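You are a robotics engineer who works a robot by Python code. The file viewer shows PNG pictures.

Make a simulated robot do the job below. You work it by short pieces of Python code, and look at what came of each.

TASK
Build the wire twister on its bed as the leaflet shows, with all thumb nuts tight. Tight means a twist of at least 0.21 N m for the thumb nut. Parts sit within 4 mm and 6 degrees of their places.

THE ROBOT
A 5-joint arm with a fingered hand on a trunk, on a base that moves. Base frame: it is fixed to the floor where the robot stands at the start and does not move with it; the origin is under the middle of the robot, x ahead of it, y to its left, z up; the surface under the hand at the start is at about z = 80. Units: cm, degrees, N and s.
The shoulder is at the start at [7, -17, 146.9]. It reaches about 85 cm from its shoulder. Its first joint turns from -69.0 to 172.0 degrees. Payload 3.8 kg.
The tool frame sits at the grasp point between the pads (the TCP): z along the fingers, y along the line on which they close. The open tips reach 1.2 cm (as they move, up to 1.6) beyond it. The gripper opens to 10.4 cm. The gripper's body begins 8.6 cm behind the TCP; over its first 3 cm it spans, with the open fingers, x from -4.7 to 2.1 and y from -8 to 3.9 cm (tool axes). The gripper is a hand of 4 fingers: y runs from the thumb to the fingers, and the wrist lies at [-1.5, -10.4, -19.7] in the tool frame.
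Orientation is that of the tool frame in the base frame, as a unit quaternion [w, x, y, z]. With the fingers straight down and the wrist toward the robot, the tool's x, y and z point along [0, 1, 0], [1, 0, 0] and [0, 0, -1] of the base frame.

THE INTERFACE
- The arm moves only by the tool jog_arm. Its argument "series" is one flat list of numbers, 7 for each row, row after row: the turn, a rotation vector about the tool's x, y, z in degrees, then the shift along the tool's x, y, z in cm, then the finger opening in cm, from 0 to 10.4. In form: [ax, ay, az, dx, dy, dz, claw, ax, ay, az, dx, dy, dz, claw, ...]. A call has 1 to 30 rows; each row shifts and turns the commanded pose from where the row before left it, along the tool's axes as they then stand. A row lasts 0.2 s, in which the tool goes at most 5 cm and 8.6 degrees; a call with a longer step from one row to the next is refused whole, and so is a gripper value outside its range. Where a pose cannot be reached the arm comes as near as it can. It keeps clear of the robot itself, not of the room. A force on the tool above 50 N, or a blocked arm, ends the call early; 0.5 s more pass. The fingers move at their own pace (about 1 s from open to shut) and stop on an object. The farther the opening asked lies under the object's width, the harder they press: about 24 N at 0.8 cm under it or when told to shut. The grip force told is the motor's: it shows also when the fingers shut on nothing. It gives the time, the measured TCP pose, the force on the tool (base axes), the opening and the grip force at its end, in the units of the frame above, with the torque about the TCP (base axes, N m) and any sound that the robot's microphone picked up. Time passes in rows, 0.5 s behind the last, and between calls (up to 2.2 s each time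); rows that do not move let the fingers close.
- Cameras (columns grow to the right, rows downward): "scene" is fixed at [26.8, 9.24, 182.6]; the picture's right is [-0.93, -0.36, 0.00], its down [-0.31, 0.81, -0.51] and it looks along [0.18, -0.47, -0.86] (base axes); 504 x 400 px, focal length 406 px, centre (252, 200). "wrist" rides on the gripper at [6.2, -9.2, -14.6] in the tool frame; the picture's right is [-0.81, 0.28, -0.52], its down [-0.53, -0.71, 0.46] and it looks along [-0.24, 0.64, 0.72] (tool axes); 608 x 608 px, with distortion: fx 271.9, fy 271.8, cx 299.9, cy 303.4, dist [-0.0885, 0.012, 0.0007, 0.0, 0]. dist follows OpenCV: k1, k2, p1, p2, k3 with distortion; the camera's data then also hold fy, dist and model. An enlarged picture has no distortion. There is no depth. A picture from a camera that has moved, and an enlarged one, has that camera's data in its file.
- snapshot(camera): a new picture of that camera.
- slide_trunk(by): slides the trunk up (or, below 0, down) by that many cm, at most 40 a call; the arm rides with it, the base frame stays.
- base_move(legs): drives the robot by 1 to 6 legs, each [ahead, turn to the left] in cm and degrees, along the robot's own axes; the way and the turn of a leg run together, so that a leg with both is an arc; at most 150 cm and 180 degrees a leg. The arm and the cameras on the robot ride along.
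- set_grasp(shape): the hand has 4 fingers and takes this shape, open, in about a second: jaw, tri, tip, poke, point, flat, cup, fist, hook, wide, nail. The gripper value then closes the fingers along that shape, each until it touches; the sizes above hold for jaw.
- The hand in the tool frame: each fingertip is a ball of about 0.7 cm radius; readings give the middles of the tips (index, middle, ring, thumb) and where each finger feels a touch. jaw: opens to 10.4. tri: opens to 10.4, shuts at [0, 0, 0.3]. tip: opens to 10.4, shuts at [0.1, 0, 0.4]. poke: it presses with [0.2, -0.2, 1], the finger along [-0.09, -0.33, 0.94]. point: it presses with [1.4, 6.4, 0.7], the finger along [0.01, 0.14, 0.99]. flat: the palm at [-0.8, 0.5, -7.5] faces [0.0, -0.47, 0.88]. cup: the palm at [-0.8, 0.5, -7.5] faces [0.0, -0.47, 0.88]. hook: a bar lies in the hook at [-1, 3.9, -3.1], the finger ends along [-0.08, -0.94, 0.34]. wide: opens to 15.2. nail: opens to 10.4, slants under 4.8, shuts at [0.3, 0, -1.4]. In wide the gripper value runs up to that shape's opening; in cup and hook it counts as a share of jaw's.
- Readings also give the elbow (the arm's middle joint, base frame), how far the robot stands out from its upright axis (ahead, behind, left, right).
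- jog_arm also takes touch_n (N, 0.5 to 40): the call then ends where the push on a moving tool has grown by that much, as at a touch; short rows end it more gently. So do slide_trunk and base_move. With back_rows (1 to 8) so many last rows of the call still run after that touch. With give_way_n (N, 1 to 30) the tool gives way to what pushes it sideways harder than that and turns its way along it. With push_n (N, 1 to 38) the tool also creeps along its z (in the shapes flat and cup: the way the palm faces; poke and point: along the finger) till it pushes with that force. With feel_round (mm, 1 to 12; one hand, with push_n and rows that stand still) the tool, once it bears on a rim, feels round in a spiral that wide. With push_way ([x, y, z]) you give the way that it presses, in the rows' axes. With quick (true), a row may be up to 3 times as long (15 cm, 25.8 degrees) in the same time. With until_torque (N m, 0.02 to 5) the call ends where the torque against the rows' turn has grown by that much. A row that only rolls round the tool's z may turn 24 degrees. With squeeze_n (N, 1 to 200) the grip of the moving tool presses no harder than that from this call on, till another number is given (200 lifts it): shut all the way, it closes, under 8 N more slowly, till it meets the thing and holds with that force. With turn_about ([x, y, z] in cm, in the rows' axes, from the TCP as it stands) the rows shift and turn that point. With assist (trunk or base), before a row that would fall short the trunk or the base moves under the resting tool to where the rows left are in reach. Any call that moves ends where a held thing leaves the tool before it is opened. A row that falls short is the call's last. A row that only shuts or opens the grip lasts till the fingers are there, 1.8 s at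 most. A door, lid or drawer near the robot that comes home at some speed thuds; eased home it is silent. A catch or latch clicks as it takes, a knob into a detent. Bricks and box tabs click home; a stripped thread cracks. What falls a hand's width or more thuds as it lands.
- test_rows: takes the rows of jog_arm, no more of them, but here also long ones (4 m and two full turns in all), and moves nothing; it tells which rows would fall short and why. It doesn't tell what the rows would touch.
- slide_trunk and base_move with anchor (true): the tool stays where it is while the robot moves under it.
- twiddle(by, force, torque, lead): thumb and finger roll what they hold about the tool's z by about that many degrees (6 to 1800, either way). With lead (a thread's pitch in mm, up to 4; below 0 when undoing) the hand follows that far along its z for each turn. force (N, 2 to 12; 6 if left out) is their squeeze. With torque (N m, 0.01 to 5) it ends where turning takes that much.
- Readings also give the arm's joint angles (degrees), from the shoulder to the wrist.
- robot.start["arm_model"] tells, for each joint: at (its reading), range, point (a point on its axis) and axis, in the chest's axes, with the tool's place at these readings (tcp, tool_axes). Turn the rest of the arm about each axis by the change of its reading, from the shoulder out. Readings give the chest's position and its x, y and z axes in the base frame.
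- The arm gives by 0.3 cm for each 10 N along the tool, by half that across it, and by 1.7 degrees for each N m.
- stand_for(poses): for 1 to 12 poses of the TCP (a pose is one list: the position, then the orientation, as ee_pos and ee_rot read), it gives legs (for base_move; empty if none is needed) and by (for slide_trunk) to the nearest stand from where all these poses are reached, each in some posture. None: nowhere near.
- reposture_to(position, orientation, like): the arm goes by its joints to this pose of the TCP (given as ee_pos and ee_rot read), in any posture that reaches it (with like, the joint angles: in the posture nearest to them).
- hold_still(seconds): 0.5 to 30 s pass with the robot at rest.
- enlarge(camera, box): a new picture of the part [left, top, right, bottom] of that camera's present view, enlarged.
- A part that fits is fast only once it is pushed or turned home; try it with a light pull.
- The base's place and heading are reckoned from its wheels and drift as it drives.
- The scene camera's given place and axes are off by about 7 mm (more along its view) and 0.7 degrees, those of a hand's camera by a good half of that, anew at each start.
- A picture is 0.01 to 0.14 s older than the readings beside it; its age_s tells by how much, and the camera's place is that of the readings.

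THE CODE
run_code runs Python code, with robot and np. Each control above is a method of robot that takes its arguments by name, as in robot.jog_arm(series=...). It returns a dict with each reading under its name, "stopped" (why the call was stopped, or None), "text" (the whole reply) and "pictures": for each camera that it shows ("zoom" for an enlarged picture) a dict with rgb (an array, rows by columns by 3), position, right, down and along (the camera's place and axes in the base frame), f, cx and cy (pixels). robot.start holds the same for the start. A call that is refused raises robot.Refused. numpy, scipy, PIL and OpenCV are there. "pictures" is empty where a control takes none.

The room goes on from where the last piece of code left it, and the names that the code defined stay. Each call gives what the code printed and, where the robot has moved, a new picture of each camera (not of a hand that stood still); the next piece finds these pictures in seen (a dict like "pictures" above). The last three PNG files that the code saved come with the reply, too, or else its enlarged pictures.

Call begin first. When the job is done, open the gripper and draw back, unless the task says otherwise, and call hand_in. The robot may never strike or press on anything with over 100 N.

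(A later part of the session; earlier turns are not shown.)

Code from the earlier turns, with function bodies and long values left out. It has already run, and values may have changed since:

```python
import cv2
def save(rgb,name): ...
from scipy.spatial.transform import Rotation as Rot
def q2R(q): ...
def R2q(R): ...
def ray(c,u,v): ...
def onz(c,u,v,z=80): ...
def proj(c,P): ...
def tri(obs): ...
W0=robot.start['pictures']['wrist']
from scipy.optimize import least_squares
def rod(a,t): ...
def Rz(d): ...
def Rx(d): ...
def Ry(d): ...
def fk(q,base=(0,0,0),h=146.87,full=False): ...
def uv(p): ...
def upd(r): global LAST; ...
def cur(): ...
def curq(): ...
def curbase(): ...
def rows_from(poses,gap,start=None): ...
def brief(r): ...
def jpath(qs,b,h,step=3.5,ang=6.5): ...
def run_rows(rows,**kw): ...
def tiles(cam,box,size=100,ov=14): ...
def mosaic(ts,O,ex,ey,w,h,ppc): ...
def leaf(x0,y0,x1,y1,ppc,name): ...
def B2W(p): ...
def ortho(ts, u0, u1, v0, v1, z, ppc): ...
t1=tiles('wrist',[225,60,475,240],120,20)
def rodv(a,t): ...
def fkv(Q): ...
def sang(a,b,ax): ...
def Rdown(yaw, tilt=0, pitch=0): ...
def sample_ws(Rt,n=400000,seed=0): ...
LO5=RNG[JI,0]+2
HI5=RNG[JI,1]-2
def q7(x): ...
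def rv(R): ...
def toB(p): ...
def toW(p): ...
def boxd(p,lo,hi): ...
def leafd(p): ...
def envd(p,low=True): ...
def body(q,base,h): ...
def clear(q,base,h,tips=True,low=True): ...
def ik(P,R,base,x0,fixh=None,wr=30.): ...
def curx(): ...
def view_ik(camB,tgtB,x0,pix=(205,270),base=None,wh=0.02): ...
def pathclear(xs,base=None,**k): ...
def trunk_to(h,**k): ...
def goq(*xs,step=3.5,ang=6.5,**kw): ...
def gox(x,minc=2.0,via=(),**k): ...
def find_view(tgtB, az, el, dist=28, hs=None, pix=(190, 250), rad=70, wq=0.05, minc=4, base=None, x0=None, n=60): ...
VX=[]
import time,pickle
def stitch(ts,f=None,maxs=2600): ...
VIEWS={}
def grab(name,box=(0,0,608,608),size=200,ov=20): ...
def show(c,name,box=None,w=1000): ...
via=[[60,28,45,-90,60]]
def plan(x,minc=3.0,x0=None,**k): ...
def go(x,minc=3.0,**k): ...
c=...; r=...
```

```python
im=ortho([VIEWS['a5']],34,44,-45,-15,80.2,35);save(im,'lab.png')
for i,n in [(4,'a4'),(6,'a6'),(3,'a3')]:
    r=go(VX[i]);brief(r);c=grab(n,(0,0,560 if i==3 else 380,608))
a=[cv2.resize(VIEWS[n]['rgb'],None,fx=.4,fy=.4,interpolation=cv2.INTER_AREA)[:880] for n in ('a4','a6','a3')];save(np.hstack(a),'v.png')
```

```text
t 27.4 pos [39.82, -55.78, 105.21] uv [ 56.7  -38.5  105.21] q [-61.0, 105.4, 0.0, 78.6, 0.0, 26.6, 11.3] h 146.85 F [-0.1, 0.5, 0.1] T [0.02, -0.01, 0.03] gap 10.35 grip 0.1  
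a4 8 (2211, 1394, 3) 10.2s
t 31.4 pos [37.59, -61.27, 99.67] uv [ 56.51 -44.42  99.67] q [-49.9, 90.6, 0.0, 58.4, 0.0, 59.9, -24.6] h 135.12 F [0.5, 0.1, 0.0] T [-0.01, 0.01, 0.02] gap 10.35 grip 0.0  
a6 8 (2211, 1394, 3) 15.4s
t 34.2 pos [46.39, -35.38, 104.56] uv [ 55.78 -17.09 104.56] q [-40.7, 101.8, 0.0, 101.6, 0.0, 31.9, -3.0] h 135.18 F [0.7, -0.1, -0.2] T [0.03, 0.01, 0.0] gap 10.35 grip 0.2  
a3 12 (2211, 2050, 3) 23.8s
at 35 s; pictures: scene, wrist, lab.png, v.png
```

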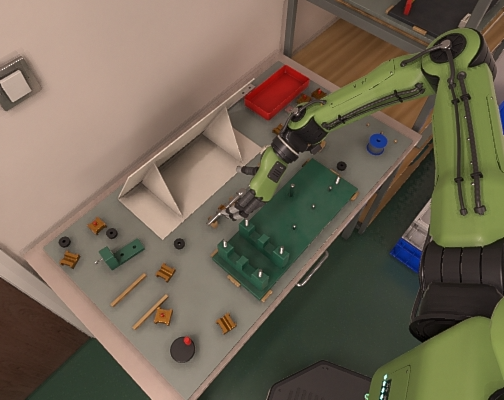

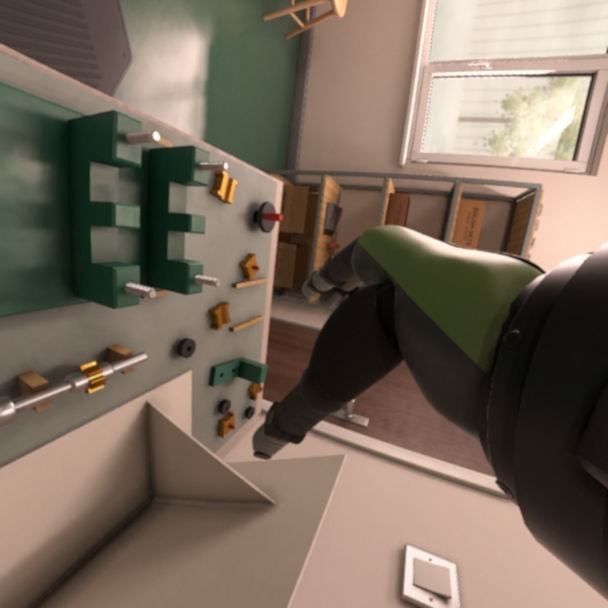

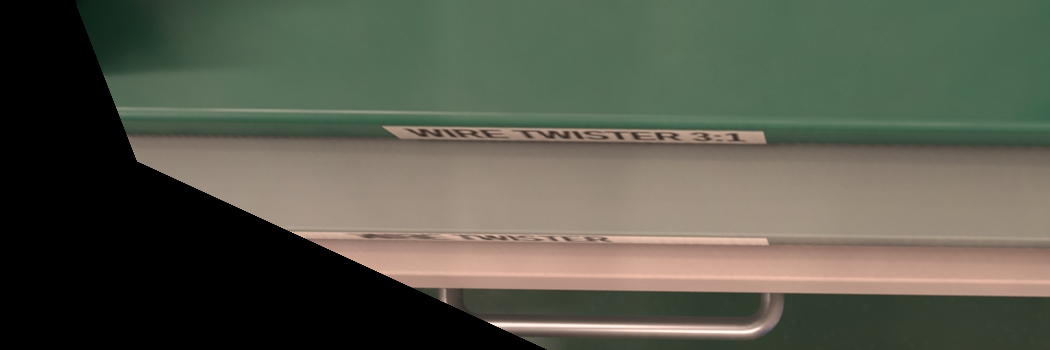

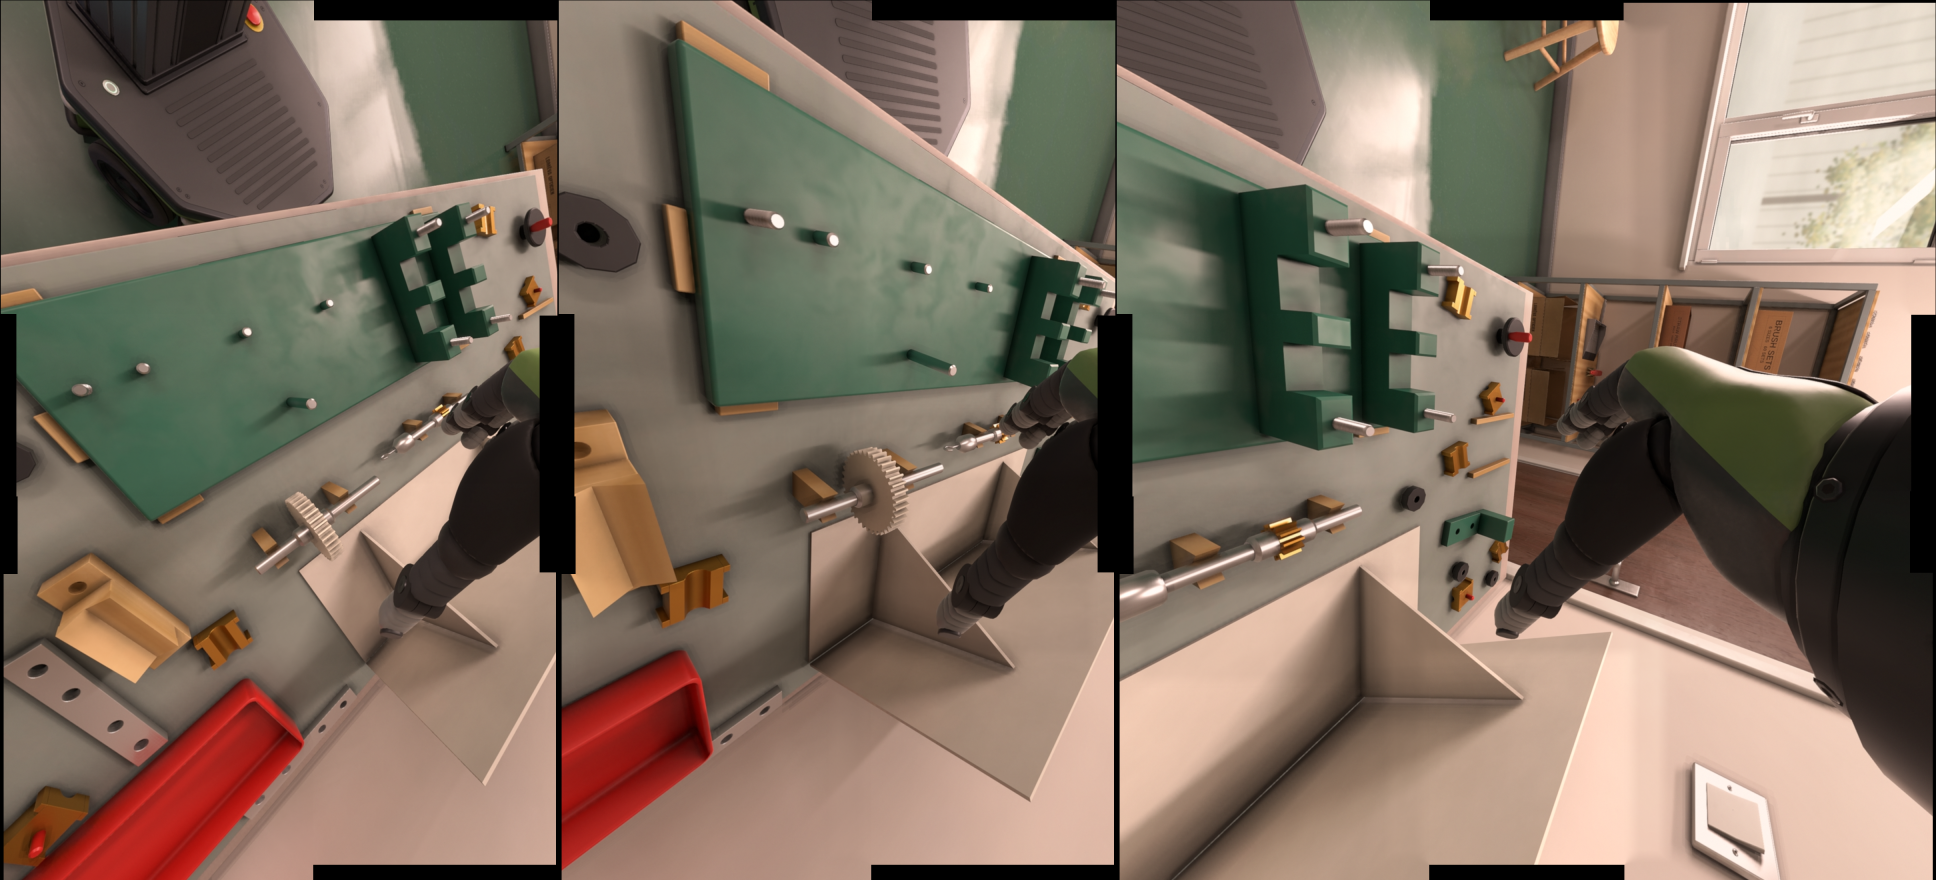

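```python
from PIL import ImageDraw
def P_(n,x,y,s): return (VIEWS[n],x/s,y/s)
sA=1000/2211
obs={
's1':[P_('a1',185,499,sA),P_('a2',141,268,sA),P_('a0',268,423,sA),P_('a3',1459-1116,271,.4)],
's2':[P_('a1',344,348,sA),P_('a2',379,285,sA),P_('a0',375,331,sA),P_('a3',1451-1116,418,.4)],
's3':[P_('a1',326,584,sA),P_('a2',191,422,sA),P_('a0',388,511,sA),P_('a3',1367-1116,226,.4)],
's4':[P_('a1',433,443,sA),P_('a2',392,414,sA),P_('a0',456,408,sA),P_('a3',1369-1116,431,.4)],
'p1':[P_('a1',411,594,sA),P_('a2',300,513,sA),P_('a0',462,578,sA),P_('a5',280,219,sA),P_('a4',329,303,.4),P_('a6',989-558,288,.4)],
'p2':[P_('a2',316,589,sA),P_('a5',341,377,sA),P_('a4',247,331,.4),P_('a6',928-558,269,.4)],
'p3':[P_('a2',328,649,sA),P_('a5',387,495,sA),P_('a4',143,368,.4),P_('a6',832-558,239,.4)],
's5':[P_('a5',416,543,sA),P_('a4',84,390,.4),P_('a6',777-558,220,.4)],
'post':[P_('a2',393,594,sA),P_('a5',456,335,sA),P_('a4',311,404,.4),P_('a6',953-558,370,.4)],
}
LM={}
for k,o in obs.items():
    p,e=tri(o);LM[k]=p;print(k,toB(p),e)
def crop3(c,Pw,size=2.4,px=150):
    # crop around a 3D point, roughly size cm wide; returns image and mapping
    uv_=proj(c,Pw)[0];d=(np.array(Pw)-c['position'])@c['along'];half=size/2*c['f']/d
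    s=px/(2*half);M=np.array([[s,0,px/2-s*uv_[0]+(s-1)*.5],[0,s,px/2-s*uv_[1]+(s-1)*.5]])
    return cv2.warpAffine(c['rgb'],M,(px,px),flags=cv2.INTER_CUBIC),(uv_,s,px)
names=['a0','a1','a2','a3','a4','a5','a6']
rowsI=[]
for k in LM:
    row=[]
    for n in names:
        im,_=crop3(VIEWS[n],LM[k],2.4,130);im=im.copy();cv2.drawMarker(im,(65,65),(255,0,0),cv2.MARKER_CROSS,8,1);row.append(im)
    rowsI.append(np.hstack(row))
save(np.vstack(rowsI),'v.png')
```

```text
s1 [ 42.7  -10.01  92.09] [0.24, 0.11, 0.2, 0.39]
s2 [ 54.22 -10.22  92.21] [0.22, 0.09, 0.28, 0.47]
s3 [ 42.61 -18.    92.07] [0.27, 0.27, 0.23, 0.4]
s4 [ 54.16 -18.14  92.08] [0.21, 0.3, 0.25, 0.35]
p1 [ 45.68 -28.25  84.29] [0.33, 0.29, 0.4, 0.03, 0.33, 0.34]
p2 [ 45.41 -36.77  84.13] [0.27, 0.22, 0.24, 0.15]
p3 [ 45.3  -44.86  84.17] [0.23, 0.22, 0.21, 0.16]
s5 [ 45.19 -48.52  85.67] [0.12, 0.16, 0.17]
post [ 52.72 -36.14  87.98] [0.22, 0.14, 0.18, 0.14]
at 35 s; pictures: v.png
```

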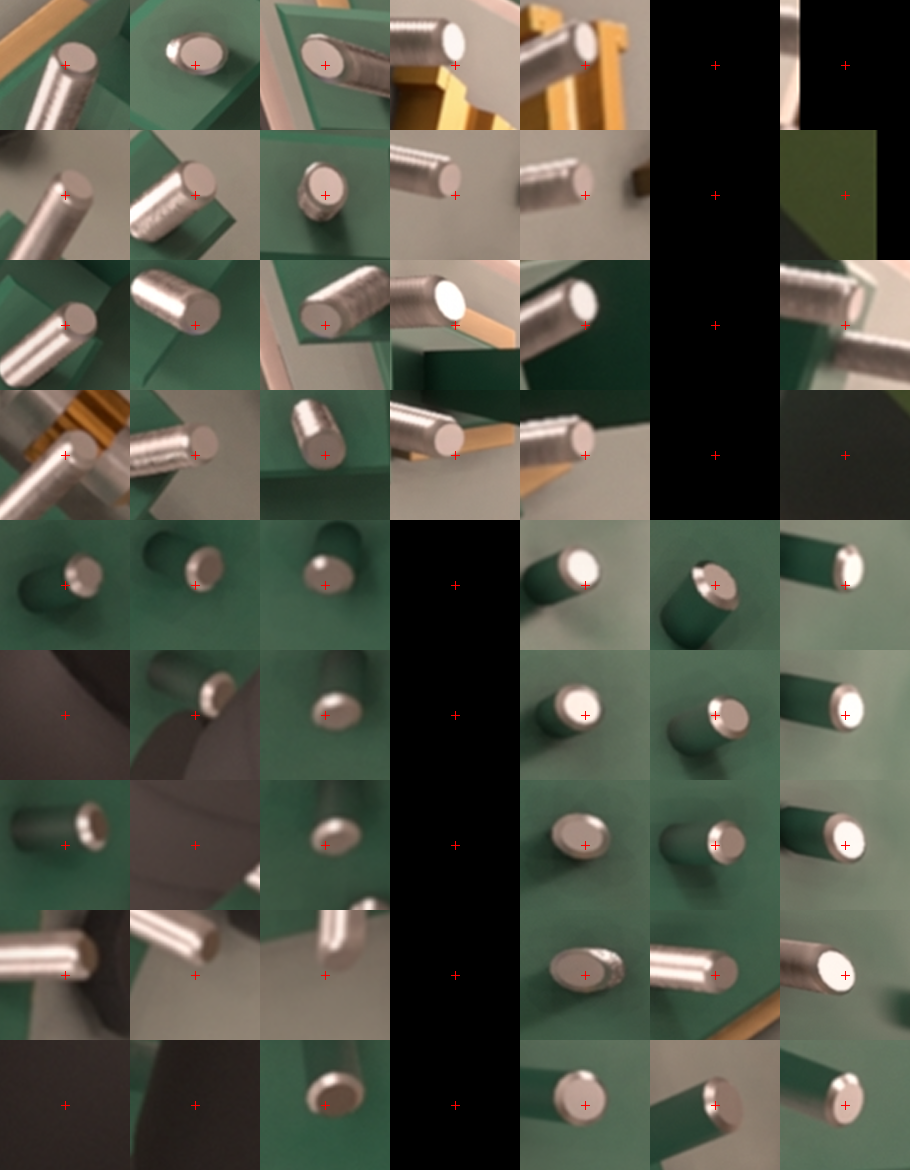

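```python
picks={'s1':dict(a0=(77,58),a1=(201,53),a2=(323,54),a3=(453,42),a4=(586,43)),
's2':dict(a0=(77,186),a1=(198,177),a2=(327,186),a3=(451,179),a4=(583,181)),
's3':dict(a0=(81,318),a1=(203,312),a2=(320,318),a3=(450,301),a4=(585,301),a6=(857,304)),
's4':dict(a0=(84,449),a1=(204,443),a2=(326,450),a3=(449,439),a4=(583,440)),
'p1':dict(a0=(87,576),a1=(208,567),a2=(329,579),a4=(582,568),a5=(718,581),a6=(853,568)),
'p2':dict(a2=(338,714),a4=(581,706),a5=(732,717),a6=(851,707)),
'p3':dict(a0=(96,826),a2=(336,839),a4=(579,835),a5=(730,843),a6=(849,839)),
's5':dict(a0=(92,959),a1=(211,944),a4=(574,971),a5=(724,972),a6=(836,971)),
'post':dict(a2=(336,1100),a4=(582,1099),a5=(727,1106),a6=(848,1106))}
OBS=[]
for ri,k in enumerate(LM):
    for n,(x,y) in picks[k].items():
        _,(c0,s,px)=crop3(VIEWS[n],LM[k],2.4,130)
        OBS.append((k,n,c0+(np.array([x+.5-130*names.index(n),y+.5-130*ri])-65)/s))
def camR(c): 
    return np.stack([c['right'],c['down'],c['along']],1)
def corr(c,he,ex=None):
    R=camR(c);d=dict(c);p=c['position']+R@he[:3];R2=R@Rot.from_rotvec(np.radians(he[3:6])).as_matrix()
    if ex is not None:
        p=p+ex[:3];R2=Rot.from_rotvec(np.radians(ex[3:6])).as_matrix()@R2
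    d.update(position=p,right=R2[:,0],down=R2[:,1],along=R2[:,2])
    if len(he)>6: d['f']=c['f']*(1+he[6]/100)
    return d
keys=list(LM)
def ba(sp,sr,usef):
    def f(x):
        he=x[:7].copy();he[6]*=usef;L=x[7:7+3*len(keys)].reshape(-1,3);E=x[7+3*len(keys):].reshape(-1,6);cs={n:corr(VIEWS[n],he,E[i]) for i,n in enumerate(names)}
        r=[(proj(cs[n],L[keys.index(k)])[0]-p)/0.7 for k,n,p in OBS]
        return np.r_[np.ravel(r),(E[:,:3]/sp).ravel(),(E[:,3:]/sr).ravel(),x[:3]/.5,x[3:6]/.6,x[6]]
    s=least_squares(f,np.r_[np.zeros(7),np.ravel([LM[k] for k in keys]),np.zeros(6*len(names))],loss='soft_l1',f_scale=2)
    cov=np.linalg.inv(s.jac.T@s.jac)
    print('he',s.x[:7].round(3),'sd',np.sqrt(np.diag(cov)[:7]).round(3),'rms',np.sqrt(np.mean(s.fun[:2*len(OBS)]**2))*.7,'cost',s.cost);return s
s=ba(1e-3,1e-3,0);s=ba(1e-3,1e-3,1);s=ba(.03,.06,1);s=ba(.03,.06,0)
np.set_printoptions(precision=3)
print(s.x[7+27:].reshape(-1,6))
for k,p in zip(keys,s.x[7:7+27].reshape(-1,3)): print(k,toB(p))
HE=s.x[:6].copy();LM2=dict(zip(keys,s.x[7:7+27].reshape(-1,3)))
```

```text
he [ 0.13  0.15 -0.07 -0.25 -0.24 -0.23  0.  ] sd [0.04 0.03 0.03 0.05 0.05 0.05 1.  ] rms 2.205379946970993 cost 238.62491177545758
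he [ 0.13  0.12  0.06 -0.3  -0.26 -0.22 -0.54] sd [0.04 0.03 0.05 0.05 0.05 0.05 0.17] rms 2.203672847816299 cost 233.69175146601881
he [ 0.08  0.14  0.01 -0.28 -0.19 -0.12 -0.33] sd [0.06 0.05 0.07 0.08 0.07 0.09 0.2 ] rms 0.5080088866814635 cost 37.660190014093885
he [ 0.05  0.15 -0.06 -0.27 -0.15 -0.09 -0.  ] sd [0.06 0.05 0.06 0.08 0.07 0.09 1.  ] rms 0.5228182260373042 cost 39.062397772107516
[[ 0.01   0.048 -0.032  0.142 -0.019  0.066]
 [-0.049 -0.015  0.006 -0.034  0.071 -0.09 ]
 [ 0.005 -0.017 -0.008 -0.036  0.015  0.005]
 [ 0.014  0.009  0.014  0.027  0.    -0.04 ]
 [ 0.011 -0.015  0.007  0.006 -0.044  0.09 ]
 [ 0.048  0.007  0.04  -0.027 -0.124  0.034]
 [-0.049 -0.008 -0.027 -0.037  0.07  -0.012]]
s1 [ 42.631 -10.105  92.12 ]
s2 [ 54.248 -10.295  92.159]
s3 [ 42.516 -18.156  92.18 ]
s4 [ 54.121 -18.343  92.158]
p1 [ 45.641 -28.447  84.47 ]
p2 [ 45.504 -37.072  84.476]
p3 [ 45.382 -45.081  84.504]
s5 [ 45.323 -48.814  85.784]
post [ 52.84  -36.405  88.194]
at 35 s; pictures: none, as the robot has not moved
```

```python
EX0={n:e for n,e in zip(names,s.x[7+27:].reshape(-1,6))}
BA=-21.2;U=Rz(BA)[:,0];V=Rz(BA)[:,1];G_R=Rz(BA).T.copy();G_t=np.zeros(3)
def camB(c,ex=None,he=True):
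    d=corr(c,HE,ex) if he else dict(c)
    d.update(position=toB(d['position']),right=G_R@d['right'],down=G_R@d['down'],along=G_R@d['along']);return d
VB={n:camB(c,EX0.get(n)) for n,c in VIEWS.items()}
LB={k:toB(p) for k,p in LM2.items()}
for k in LB: print(k,LB[k])
def rect(c,ax,val,a0,a1,b0,b1,ppc=60,grid=1,name=None,gain=1.0):
    # ax 'z': horiz=v (left +), vert=u (up +); 'v': horiz=u, vert=z ; 'u': horiz=v(left +), vert=z. a=horizontal range, b=vertical range
    if ax=='z': O=[b1,a1,val];ex=[0,-1,0];ey=[-1,0,0];sg=-1
    if ax=='u': O=[val,a1,b1];ex=[0,-1,0];ey=[0,0,-1];sg=-1
    if ax=='v': O=[a0,val,b1];ex=[1,0,0];ey=[0,0,-1];sg=1
    im=mosaic(c if isinstance(c,list) else [c],O,ex,ey,a1-a0,b1-b0,ppc)
    if gain!=1: im=(255*(im/255.)**(1/gain)).astype(np.uint8)
    if grid:
        for a in np.arange(np.ceil(a0/grid)*grid,a1,grid):
            x=int(round(((a-a0) if sg>0 else (a1-a))*ppc));cv2.putText(im,'%g'%a,(x-10,12),0,.38,(255,255,0),1)
            for b_ in np.arange(np.ceil(b0/grid)*grid,b1,grid):
                y=int(round((b1-b_)*ppc));cv2.circle(im,(x,y),1,(255,255,0),-1)
        for b_ in np.arange(np.ceil(b0/grid)*grid,b1,grid): cv2.putText(im,'%g'%b_,(0,int((b1-b_)*ppc)+4),0,.38,(255,255,0),1)
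    if name: save(im,name)
    return im
rect(VB['a3'],'v',-18.8,40,58,79,94,60,name='r1.png',gain=1.5)
rect(VB['a2'],'z',89.7,-21,-6,39,58,55,name='r2.png',gain=1.3);
```

```text
s1 [42.784 -9.434 92.12 ]
s2 [54.403 -9.442 92.159]
s3 [ 42.796 -17.486  92.18 ]
s4 [ 54.403 -17.491  92.158]
p1 [ 46.082 -27.726  84.47 ]
p2 [ 46.081 -36.353  84.476]
p3 [ 46.085 -44.363  84.504]
s5 [ 46.084 -48.096  85.784]
post [ 53.406 -35.57   88.194]
at 35 s; pictures: r1.png, r2.png
```

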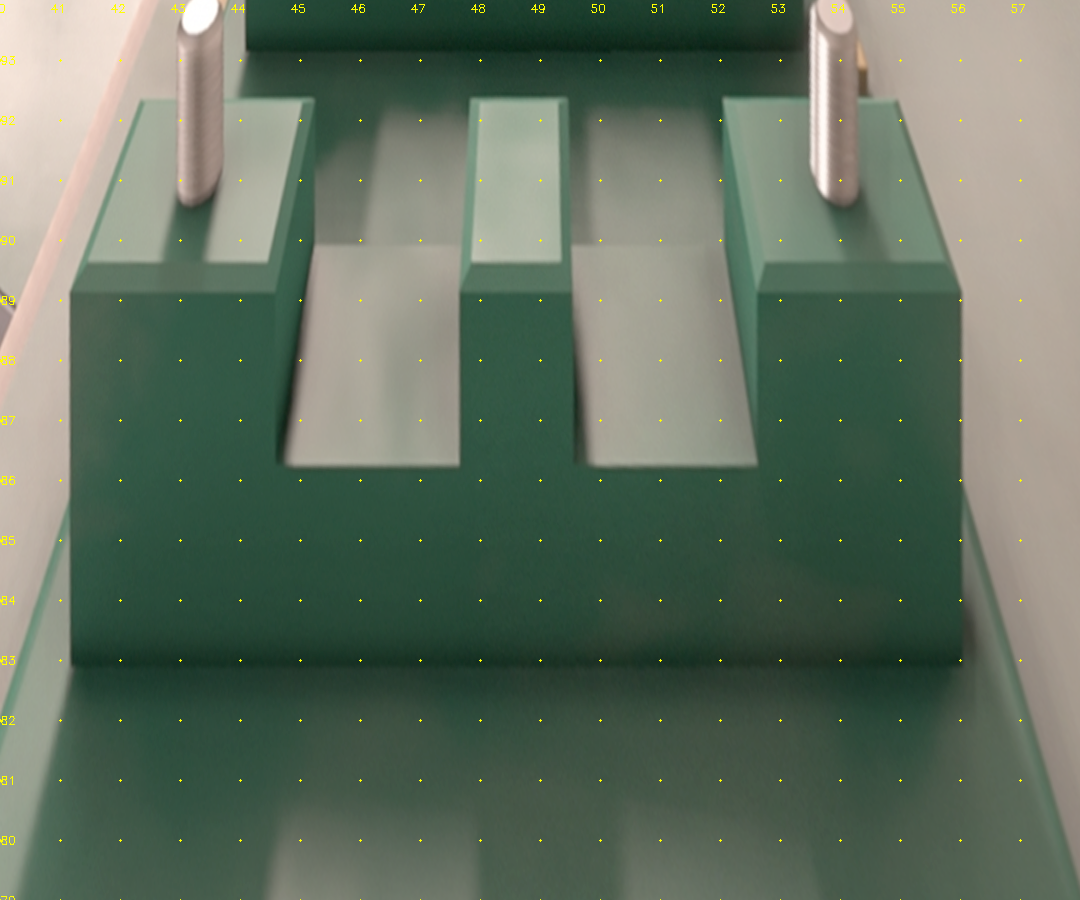

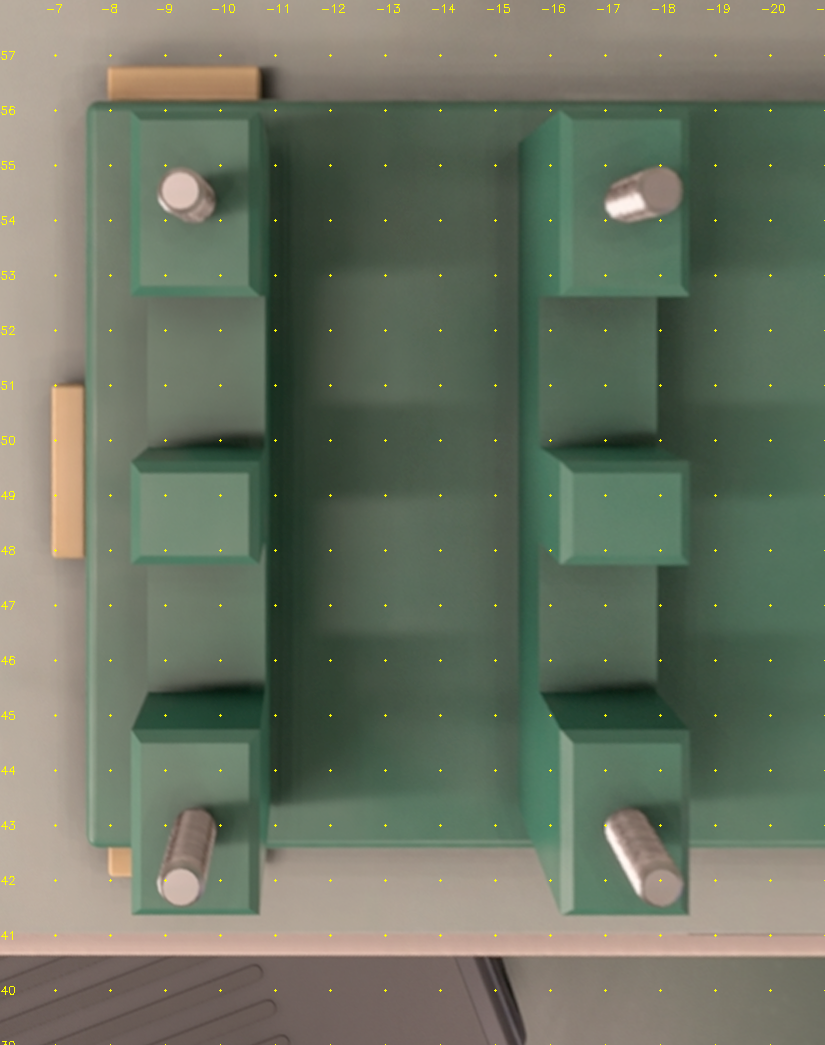

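```python
from scipy.spatial import ConvexHull
from scipy.ndimage import map_coordinates
def box(x0,x1,y0,y1,z0,z1): return np.array([[x,y,z] for x in (x0,x1) for y in (y0,y1) for z in (z0,z1)],float)
def chbox(x0,x1,y0,y1,z0,z1,c): return np.vstack([box(x0,x1,y0,y1,z0,z1-c),box(x0+c,x1-c,y0+c,y1-c,z1,z1)[::2]])
def lathe(prof,c=(0,0,0),ax=2,n=20,ph=0):
    a=np.arange(n)*2*np.pi/n+ph;out=[]
    for r_,h_ in prof:
        p=np.zeros((n,3));p[:,(ax+1)%3]=r_*np.cos(a);p[:,(ax+2)%3]=r_*np.sin(a);p[:,ax]=h_;out.append(p)
    return np.vstack(out)+np.array(c,float)
def ring(r_,c,ax=2,n=20): return ('loop',lathe([(r_,0)],c,ax,n))
def vv(s): return s[1] if isinstance(s,tuple) else s
def xf(S,R,t): return [(s[0],s[1]@R.T+t) if isinstance(s,tuple) else s@R.T+t for s in S]
def hullinfo(v):
    h=ConvexHull(v,qhull_options='Qt');eq=h.equations;E=[]
    for i,(sx,nb) in enumerate(zip(h.simplices,h.neighbors)):
        for k in range(3):
            j=nb[k]
            if j>i and eq[i,:3]@eq[j,:3]<0.9995: E.append((sx[(k+1)%3],sx[(k+2)%3],i,j))
    _,ix=np.unique(eq.round(4),axis=0,return_index=True)
    return eq,np.array(E),eq[ix]
def cast(C,D,planes):
    T=np.full(len(D),np.inf);N=np.zeros((len(D),3));I=np.full(len(D),-1)
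    for k,pl in enumerate(planes):
        if pl is None: continue
        den=D@pl[:,:3].T;num=-(pl[:,:3]@C+pl[:,3]);t=num/np.where(abs(den)<1e-12,1e-12,den)
        te=np.where(den<0,t,-np.inf);ti=te.argmax(1);tin=te[np.arange(len(D)),ti];tout=np.where(den>=0,t,np.inf).min(1)
        m=(tin<tout)&(tin>0)&(tin<T);T[m]=tin[m];N[m]=pl[ti[m],:3];I[m]=k
    return T,N,I
def samples(S,c,occ=(),sp=0.25,H=None):
    C=np.array(c['position']);H=H or [None if isinstance(s,tuple) else hullinfo(s) for s in list(S)+list(occ)]
    ia=[];ib=[];tt=[];lp=[];off=0
    for s,h in zip(S,H):
        v=vv(s)
        if h is None: es=[(i,(i+1)%len(v)) for i in range(len(v) if s[0]=='loop' else len(v)-1)]
        else:
            eq,E,_=h;f1=(eq[E[:,2],:3]@C+eq[E[:,2],3])>0;f2=(eq[E[:,3],:3]@C+eq[E[:,3],3])>0
            sharp=np.einsum('ni,ni->n',eq[E[:,2],:3],eq[E[:,3],:3])<0.87;es=E[(f1!=f2)|(sharp&f1&f2)][:,:2]
        for a,b in es:
            L=np.linalg.norm(v[a]-v[b]);n=max(1,int(min(L/sp,10+L/sp/4)))
            if L<0.04: continue
            ia+=[a+off]*n;ib+=[b+off]*n;tt+=list((np.arange(n)+.5)/n);lp+=[h is None]*n
        off+=len(v)
    Vv=np.vstack([vv(s) for s in S]);ia=np.array(ia,int);ib=np.array(ib,int);tt=np.array(tt)[:,None];lp=np.array(lp,bool)
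    P=Vv[ia]*(1-tt)+Vv[ib]*tt;D=P-C;dist=np.linalg.norm(D,axis=1);e=Vv[ib]-Vv[ia];e/=np.linalg.norm(e,axis=1)[:,None]
    n3=np.cross(D/dist[:,None],e);ln=np.linalg.norm(n3,axis=1);n3/=np.maximum(ln,1e-9)[:,None];pls=[None if h is None else h[2] for h in H]
    hit=[]
    for sg in (1,-1):
        d=D+sg*0.012*n3;d/=np.linalg.norm(d,axis=1)[:,None];hit.append(cast(C,d,pls))
    tmin=np.minimum(hit[0][0],hit[1][0]);vis=tmin>dist-0.12
    with np.errstate(invalid='ignore'): real=(np.einsum('ni,ni->n',hit[0][1],hit[1][1])<0.88)|(abs(hit[0][0]-hit[1][0])>0.3)
    ok=vis&(real|lp)&(ln>0.25)&(D@c['along']>1)
    p=proj(c,P);Hh,Ww=c['rgb'].shape[:2];ok&=(p[:,0]>6)&(p[:,0]<Ww-6)&(p[:,1]>6)&(p[:,1]<Hh-6)
    p2=proj(c,P+0.02*e)-p;p2/=np.maximum(np.linalg.norm(p2,axis=1),1e-9)[:,None];nn=np.stack([-p2[:,1],p2[:,0]],1)
    if c.get('mask') is not None: ok[ok]&=~c['mask'][p[ok,1].astype(int),p[ok,0].astype(int)]
    return dict(ia=ia[ok],ib=ib[ok],t=tt[ok],p=p[ok],n=nn[ok],ppc=c['f']/(D[ok]@c['along']))
def feat(c):
    if 'ft' not in c: c['ft']=cv2.GaussianBlur(np.sqrt(c['rgb'].astype('f4')*255),(0,0),0.8)
    return c['ft']
def search(c,sm,rng,gmin=1.2):
    im=feat(c);K=max(3,int(np.ceil(rng*np.median(sm['ppc']))));st=max(1.,K/24);o=np.arange(-K-2*st,K+2*st+.1,st);pr=0
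    tg=np.stack([-sm['n'][:,1],sm['n'][:,0]],1)
    for w in (-1.5,0,1.5):
        q=(sm['p'][:,None]+o[None,:,None]*sm['n'][:,None]+w*st*tg[:,None]-.5).astype('f4');pr=pr+cv2.remap(im,q[...,0],q[...,1],cv2.INTER_LINEAR)/3
    g=np.linalg.norm(pr[:,2:]-pr[:,:-2],axis=2)/2/np.sqrt(3);oo=o[1:-1]
    pk=(g[:,1:-1]>=g[:,:-2])&(g[:,1:-1]>g[:,2:]);sc=np.where(pk,np.sqrt(np.minimum(g[:,1:-1],14))*np.exp(-.5*(oo[1:-1]/(.7*K))**2),0)
    i=sc.argmax(1)+1;r_=np.arange(len(i));a,b,d=g[r_,i-1],g[r_,i],g[r_,i+1]
    off=oo[i]+st*np.clip(.5*(a-d)/np.minimum(a-2*b+d,-1e-6),-.5,.5);ok=(b>gmin)&(sc.max(1)>0)&(pr.min((1,2))>3)
    return off,ok,np.minimum(b/6,1)**.5
def efit(model,x0,cams,sig,occ=(),rngs=(.4,.25,.15,.08,.06),sp=.25,verbose=True,mu=None):
    # model(x)-> solids (or list per camera if model has attr percam); sig: prior sd per parameter
    x=np.array(x0,float);mu=x.copy() if mu is None else np.array(mu,float);sig=np.array(sig,float);pc=getattr(model,'percam',False)
    def VV(x):
        S=model(x);return [np.vstack([vv(s) for s in Sk]) for Sk in S] if pc else [np.vstack([vv(s) for s in S])]*len(cams)
    free=np.where(sig>0)[0]
    for rng in rngs:
        S=model(x);data=[];H=None if pc else [None if isinstance(s,tuple) else hullinfo(s) for s in list(S)+list(occ)]
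        for k,c in enumerate(cams):
            sm=samples(S[k] if pc else S,c,occ,sp,H)
            if len(sm['p'])==0: data.append(None);continue
            off,ok,w=search(c,sm,rng);data.append((sm,sm['p']+off[:,None]*sm['n'],ok,w))
        def res(x):
            out=[]
            for c,d,Vv in zip(cams,data,VV(x)):
                if d is None: continue
                sm,tg,ok,w=d;p=proj(c,Vv[sm['ia']]*(1-sm['t'])+Vv[sm['ib']]*sm['t']);out.append((np.einsum('ni,ni->n',p-tg,sm['n'])/sm['ppc'])[ok])
            return np.concatenate(out)
        W=np.concatenate([d[3][d[2]] for d in data if d is not None]);r0=res(x)
        J=np.stack([(res(x+np.eye(len(x))[j]*1e-3)-r0)/1e-3 for j in free],1);dx=np.zeros(len(free));sc=max(rng*.35,.025)
        for it in range(12):
            r_=r0+J@dx;w=W/(1+(r_/(sc*(2 if it<4 else 1)))**2)**2/(max(sc,.05)*1.5)**2
            A=J.T@(J*w[:,None])+np.diag(1/sig[free]**2);dx=np.linalg.solve(A,-J.T@(w*r0)-(x-mu)[free]/sig[free]**2)
        x[free]+=dx
    r_=r0+J@dx;n=sum(len(d[2]) for d in data if d is not None);sd=np.zeros(len(x));sd[free]=np.sqrt(np.diag(np.linalg.inv(A)))
    efit.inl=float((abs(r_)<.03).sum()/n);efit.sd=sd;efit.n=n
    if verbose: print('fit n=%d inl=%.2f'%(n,efit.inl),'x',x,'sd',sd)
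    return x
def overlay(S,c,occ=(),px=500,pad=.8,center=None,size=None,col=(0,255,255),gain=1.3,sp=.12,more=()):
    Vv=np.vstack([vv(s) for s in S])
    if center is None:
        p=proj(c,Vv);lo,hi=p.min(0),p.max(0);cc=(lo+hi)/2;half=(hi-lo).max()/2+pad*c['f']/((Vv.mean(0)-c['position'])@c['along'])
    else: cc=proj(c,center)[0];half=size/2*c['f']/((np.array(center)-c['position'])@c['along'])
    s=px/(2*half);M=np.array([[s,0,px/2-s*cc[0]+(s-1)*.5],[0,s,px/2-s*cc[1]+(s-1)*.5]])
    src=c['rgb'] if s>.7 else cv2.GaussianBlur(c['rgb'],(0,0),.4/s)
    im=cv2.warpAffine(src,M,(px,px),flags=cv2.INTER_CUBIC);im=(255*(im/255.)**(1/gain)).astype(np.uint8)
    for SS,oc,cl in [(S,occ,col)]+list(more):
        if cl is None: continue
        sm=samples(SS,c,oc,sp)
        for p in (sm['p']-cc)*s+px/2-.5: cv2.circle(im,(int(round(p[0]*8)),int(round(p[1]*8))),5,cl,-1,cv2.LINE_AA,3)
    return im
def grid(ims,name='v.png',nc=3):
    ims=list(ims)
    while len(ims)%nc and len(ims)>nc: ims.append(np.zeros_like(ims[0]))
    save(np.vstack([np.hstack(ims[i:i+nc]) for i in range(0,len(ims),nc)]),name)
# bed
bn='uc v1 v2 ht hw s0 s1 zs zp ch zb zt pu0 pu1 pv0 pv1 zm rs'.split()
bx=[48.6,-9.45,-17.48,1.2,7.4,.95,4.0,86.35,89.55,.2,83.0,92.15,40.0,57.3,-6.5,-50.5,81.8,.4]
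def bedm(x,pins=True):
    uc,v1,v2,ht,hw,s0,s1,zs,zp,ch,zb,zt,pu0,pu1,pv0,pv1,zm,rs=x;S=[chbox(pu0,pu1,pv1,pv0,zm,zb,.1)]
    for v in (v1,v2):
        S+=[box(uc-hw,uc+hw,v-ht,v+ht,zb,zs)]+[chbox(a,b,v-ht,v+ht,zs,zp,ch) for a,b in [(uc-hw,uc-s1),(uc-s0,uc+s0),(uc+s1,uc+hw)]]
        S+=[lathe([(rs,zp),(rs,zt-.08),(rs-.08,zt)],(uc+sg*5.8,v,0),n=14) for sg in (-1,1)]
    if pins: S+=[lathe([(.4,zb),(.4,LB[k][2]-.1),(.3,LB[k][2])],(LB[k][0],LB[k][1],0),n=14) for k in ('p1','p2','p3','s5','post')]
    return S
rect([VB['a2']],'z',83,-54,-4,36,60,24,name='r2.png',gain=1.3,grid=2);rect([VB['a4']],'z',83,-54,-4,36,60,24,name='r1.png',gain=1.3,grid=2)
grid([overlay(bedm(bx),VB[n],center=[48.6,-14,86],size=24) for n in ('a0','a1','a3')])
```

```text
at 35 s; pictures: r2.png, r1.png, v.png
```

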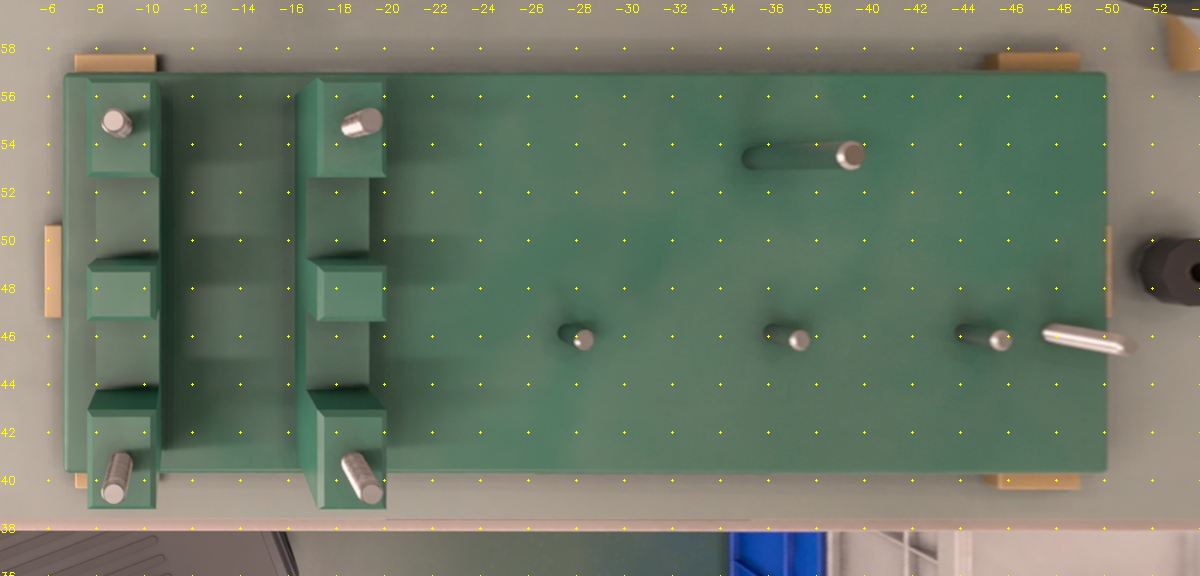

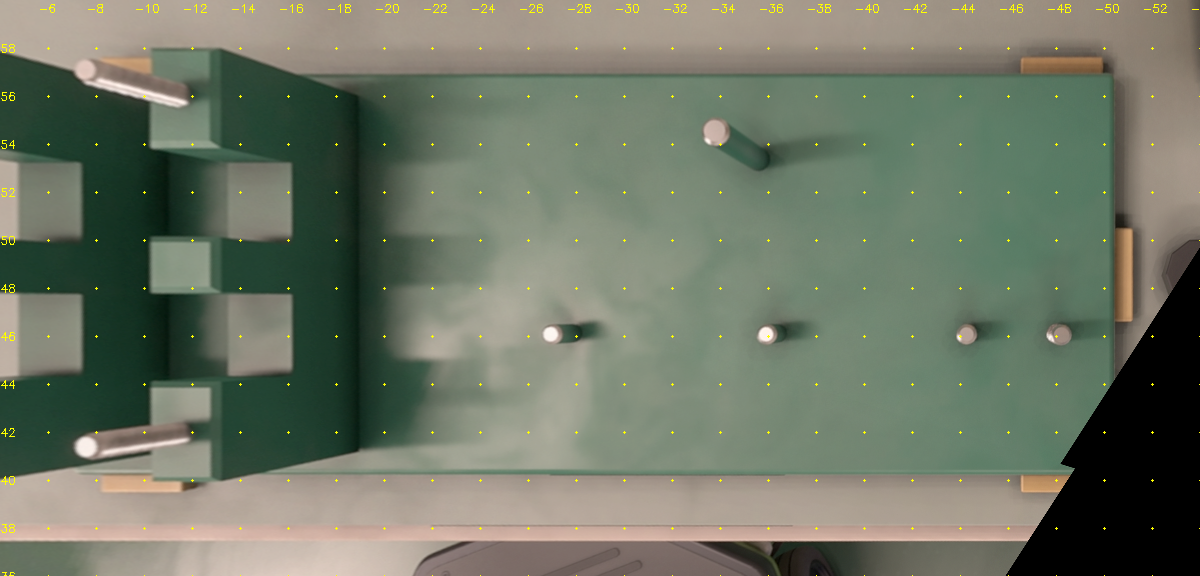

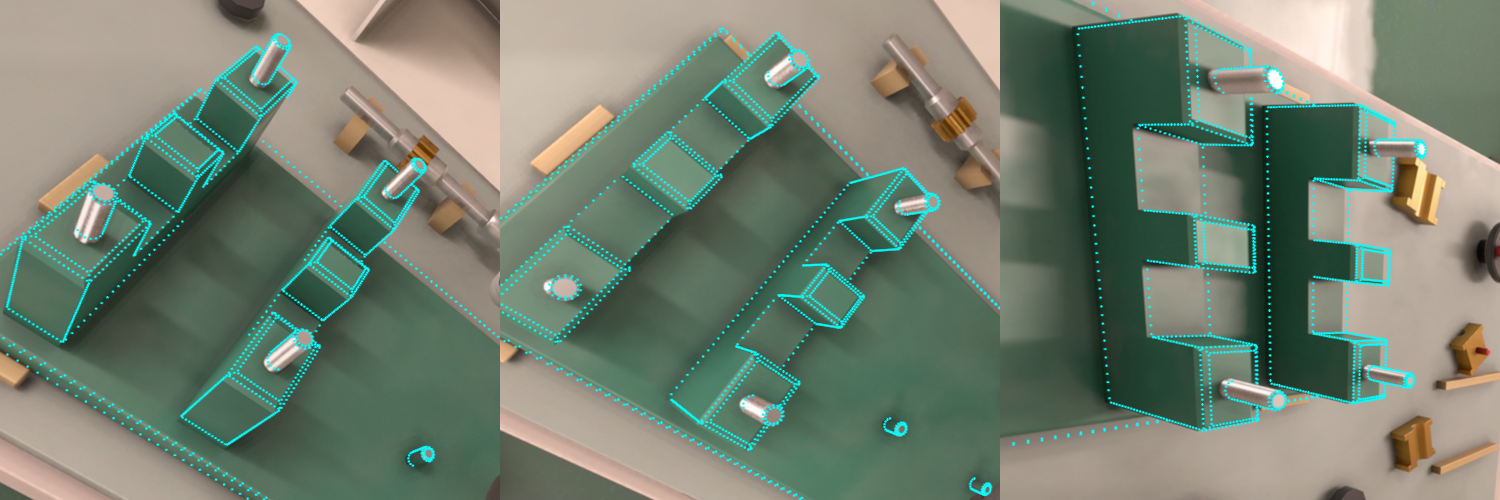

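```python
HPOLY=np.array([(300,288),(326,258),(356,234),(373,222),(402,222),(450,238),(500,248),(545,264),(560,255),(608,242),(608,608),(585,608),(515,535),(476,445),(436,420),(400,371),(348,409),(308,445),(272,463),(247,456),(251,428),(271,396),(301,362),(320,320),(315,308)],float)
def handmask(c,poly=HPOLY):
    pts=np.vstack([a+(b-a)*np.linspace(0,1,6)[:-1,None] for a,b in zip(poly,np.roll(poly,-1,0))])
    d=np.array([ray(W0,*p)[1] for p in pts])@camR(W0);p=d[:,:2]/d[:,2:]*c['f']+[c['cx'],c['cy']]
    m=np.zeros(c['rgb'].shape[:2],np.uint8);cv2.fillPoly(m,[p.astype(np.int32)],1);c['mask']=m>0;return c
for n in VB: handmask(VB[n])
def RV(d): return Rot.from_rotvec(np.radians(d)).as_matrix()
def movecam(c,e):
    d=dict(c);R=RV(e[3:6]);d.update(position=c['position']+e[:3],right=R@c['right'],down=R@c['down'],along=R@c['along']);return d
def inv_e(S,c,e):
    R=RV(e[3:6]).T;return xf(S,R,c['position']-R@(c['position']+e[:3]))
def joint_fit(model,x0,sig,vs,sp_=.025,sr_=.05,**k):
    n=len(x0);cams=[VB[v] for v in vs]
    def m(x):
        S=model(x[:n]);return [inv_e(S,c,x[n+6*i:n+6*i+6]) for i,c in enumerate(cams)]
    m.percam=True
    x=efit(m,np.r_[x0,np.zeros(6*len(vs))],cams,np.r_[sig,np.tile([sp_]*3+[sr_]*3,len(vs))],verbose=False,**k)
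    print('inl',efit.inl,efit.n);return x[:n],x[n:].reshape(-1,6)
bx[12:16]=[40.3,56.95,-6.65,-50.3]
t=time.time();bx2,E=joint_fit(bedm,bx,[.3]*len(bx),names,rngs=(.25,.15,.1,.06,.05));print(time.time()-t)
print(dict(zip(bn,bx2.round(3).tolist())));print(E)
for n,e in zip(names,E): VB[n]=movecam(VB[n],e)
grid([overlay(bedm(bx2),VB[n],center=c_,size=s_,px=600,sp=.3) for n,c_,s_ in (('a0',[45,-11,86],14),('a5',[45,-45,83],18))])
```

```text
inl 0.6791054829583726 7423
5.40354061126709
{'uc': 48.584, 'v1': -9.473, 'v2': -17.493, 'ht': 1.203, 'hw': 7.496, 's0': 0.962, 's1': 4.045, 'zs': 86.058, 'zp': 89.167, 'ch': 0.196, 'zb': 82.674, 'zt': 92.182, 'pu0': 40.145, 'pu1': 57.035, 'pv0': -6.523, 'pv1': -50.389, 'zm': 82.084, 'rs': 0.385}
[[ 0.019 -0.013 -0.03   0.003  0.006 -0.077]
 [ 0.008 -0.008 -0.012  0.005 -0.022  0.005]
 [ 0.007  0.004  0.008  0.032 -0.001 -0.025]
 [-0.007 -0.005  0.008  0.018  0.014  0.01 ]
 [-0.003 -0.012  0.016  0.03   0.028 -0.005]
 [-0.015  0.001  0.002  0.023  0.017  0.002]
 [-0.003 -0.013  0.011  0.037 -0.015  0.049]]
at 35 s; pictures: v.png
```

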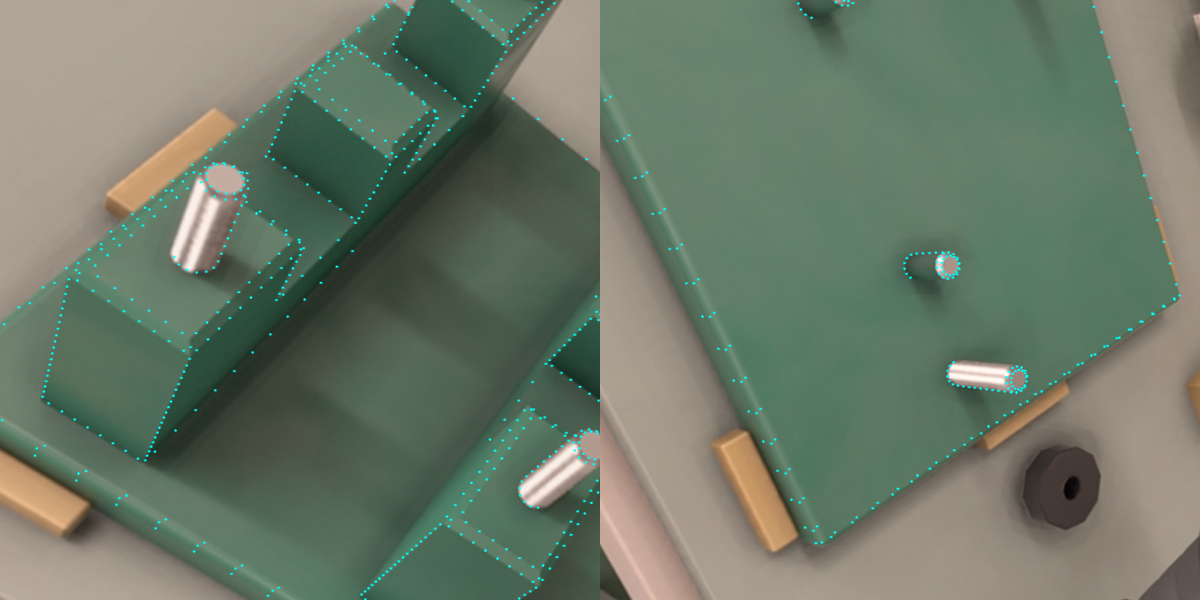

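```python
BX=bx2.copy()
a=rect([VB['a2']],'z',81.5,-10,14,36,82,22,gain=1.2,grid=2);b=rect([VB['a1']],'z',81.5,-10,22,36,82,22,gain=1.2,grid=2);save(np.hstack([a,b]),'r1.png')
a=rect([VB['a4']],'z',81.5,-78,-10,54,94,22,gain=1.2,grid=2,name='r2.png')
a=rect([VB['top0']],'z',81.5,-82,30,34,100,16,gain=1.2,grid=4,name='r3.png')
```

```text
at 35 s; pictures: r1.png, r2.png, r3.png
```

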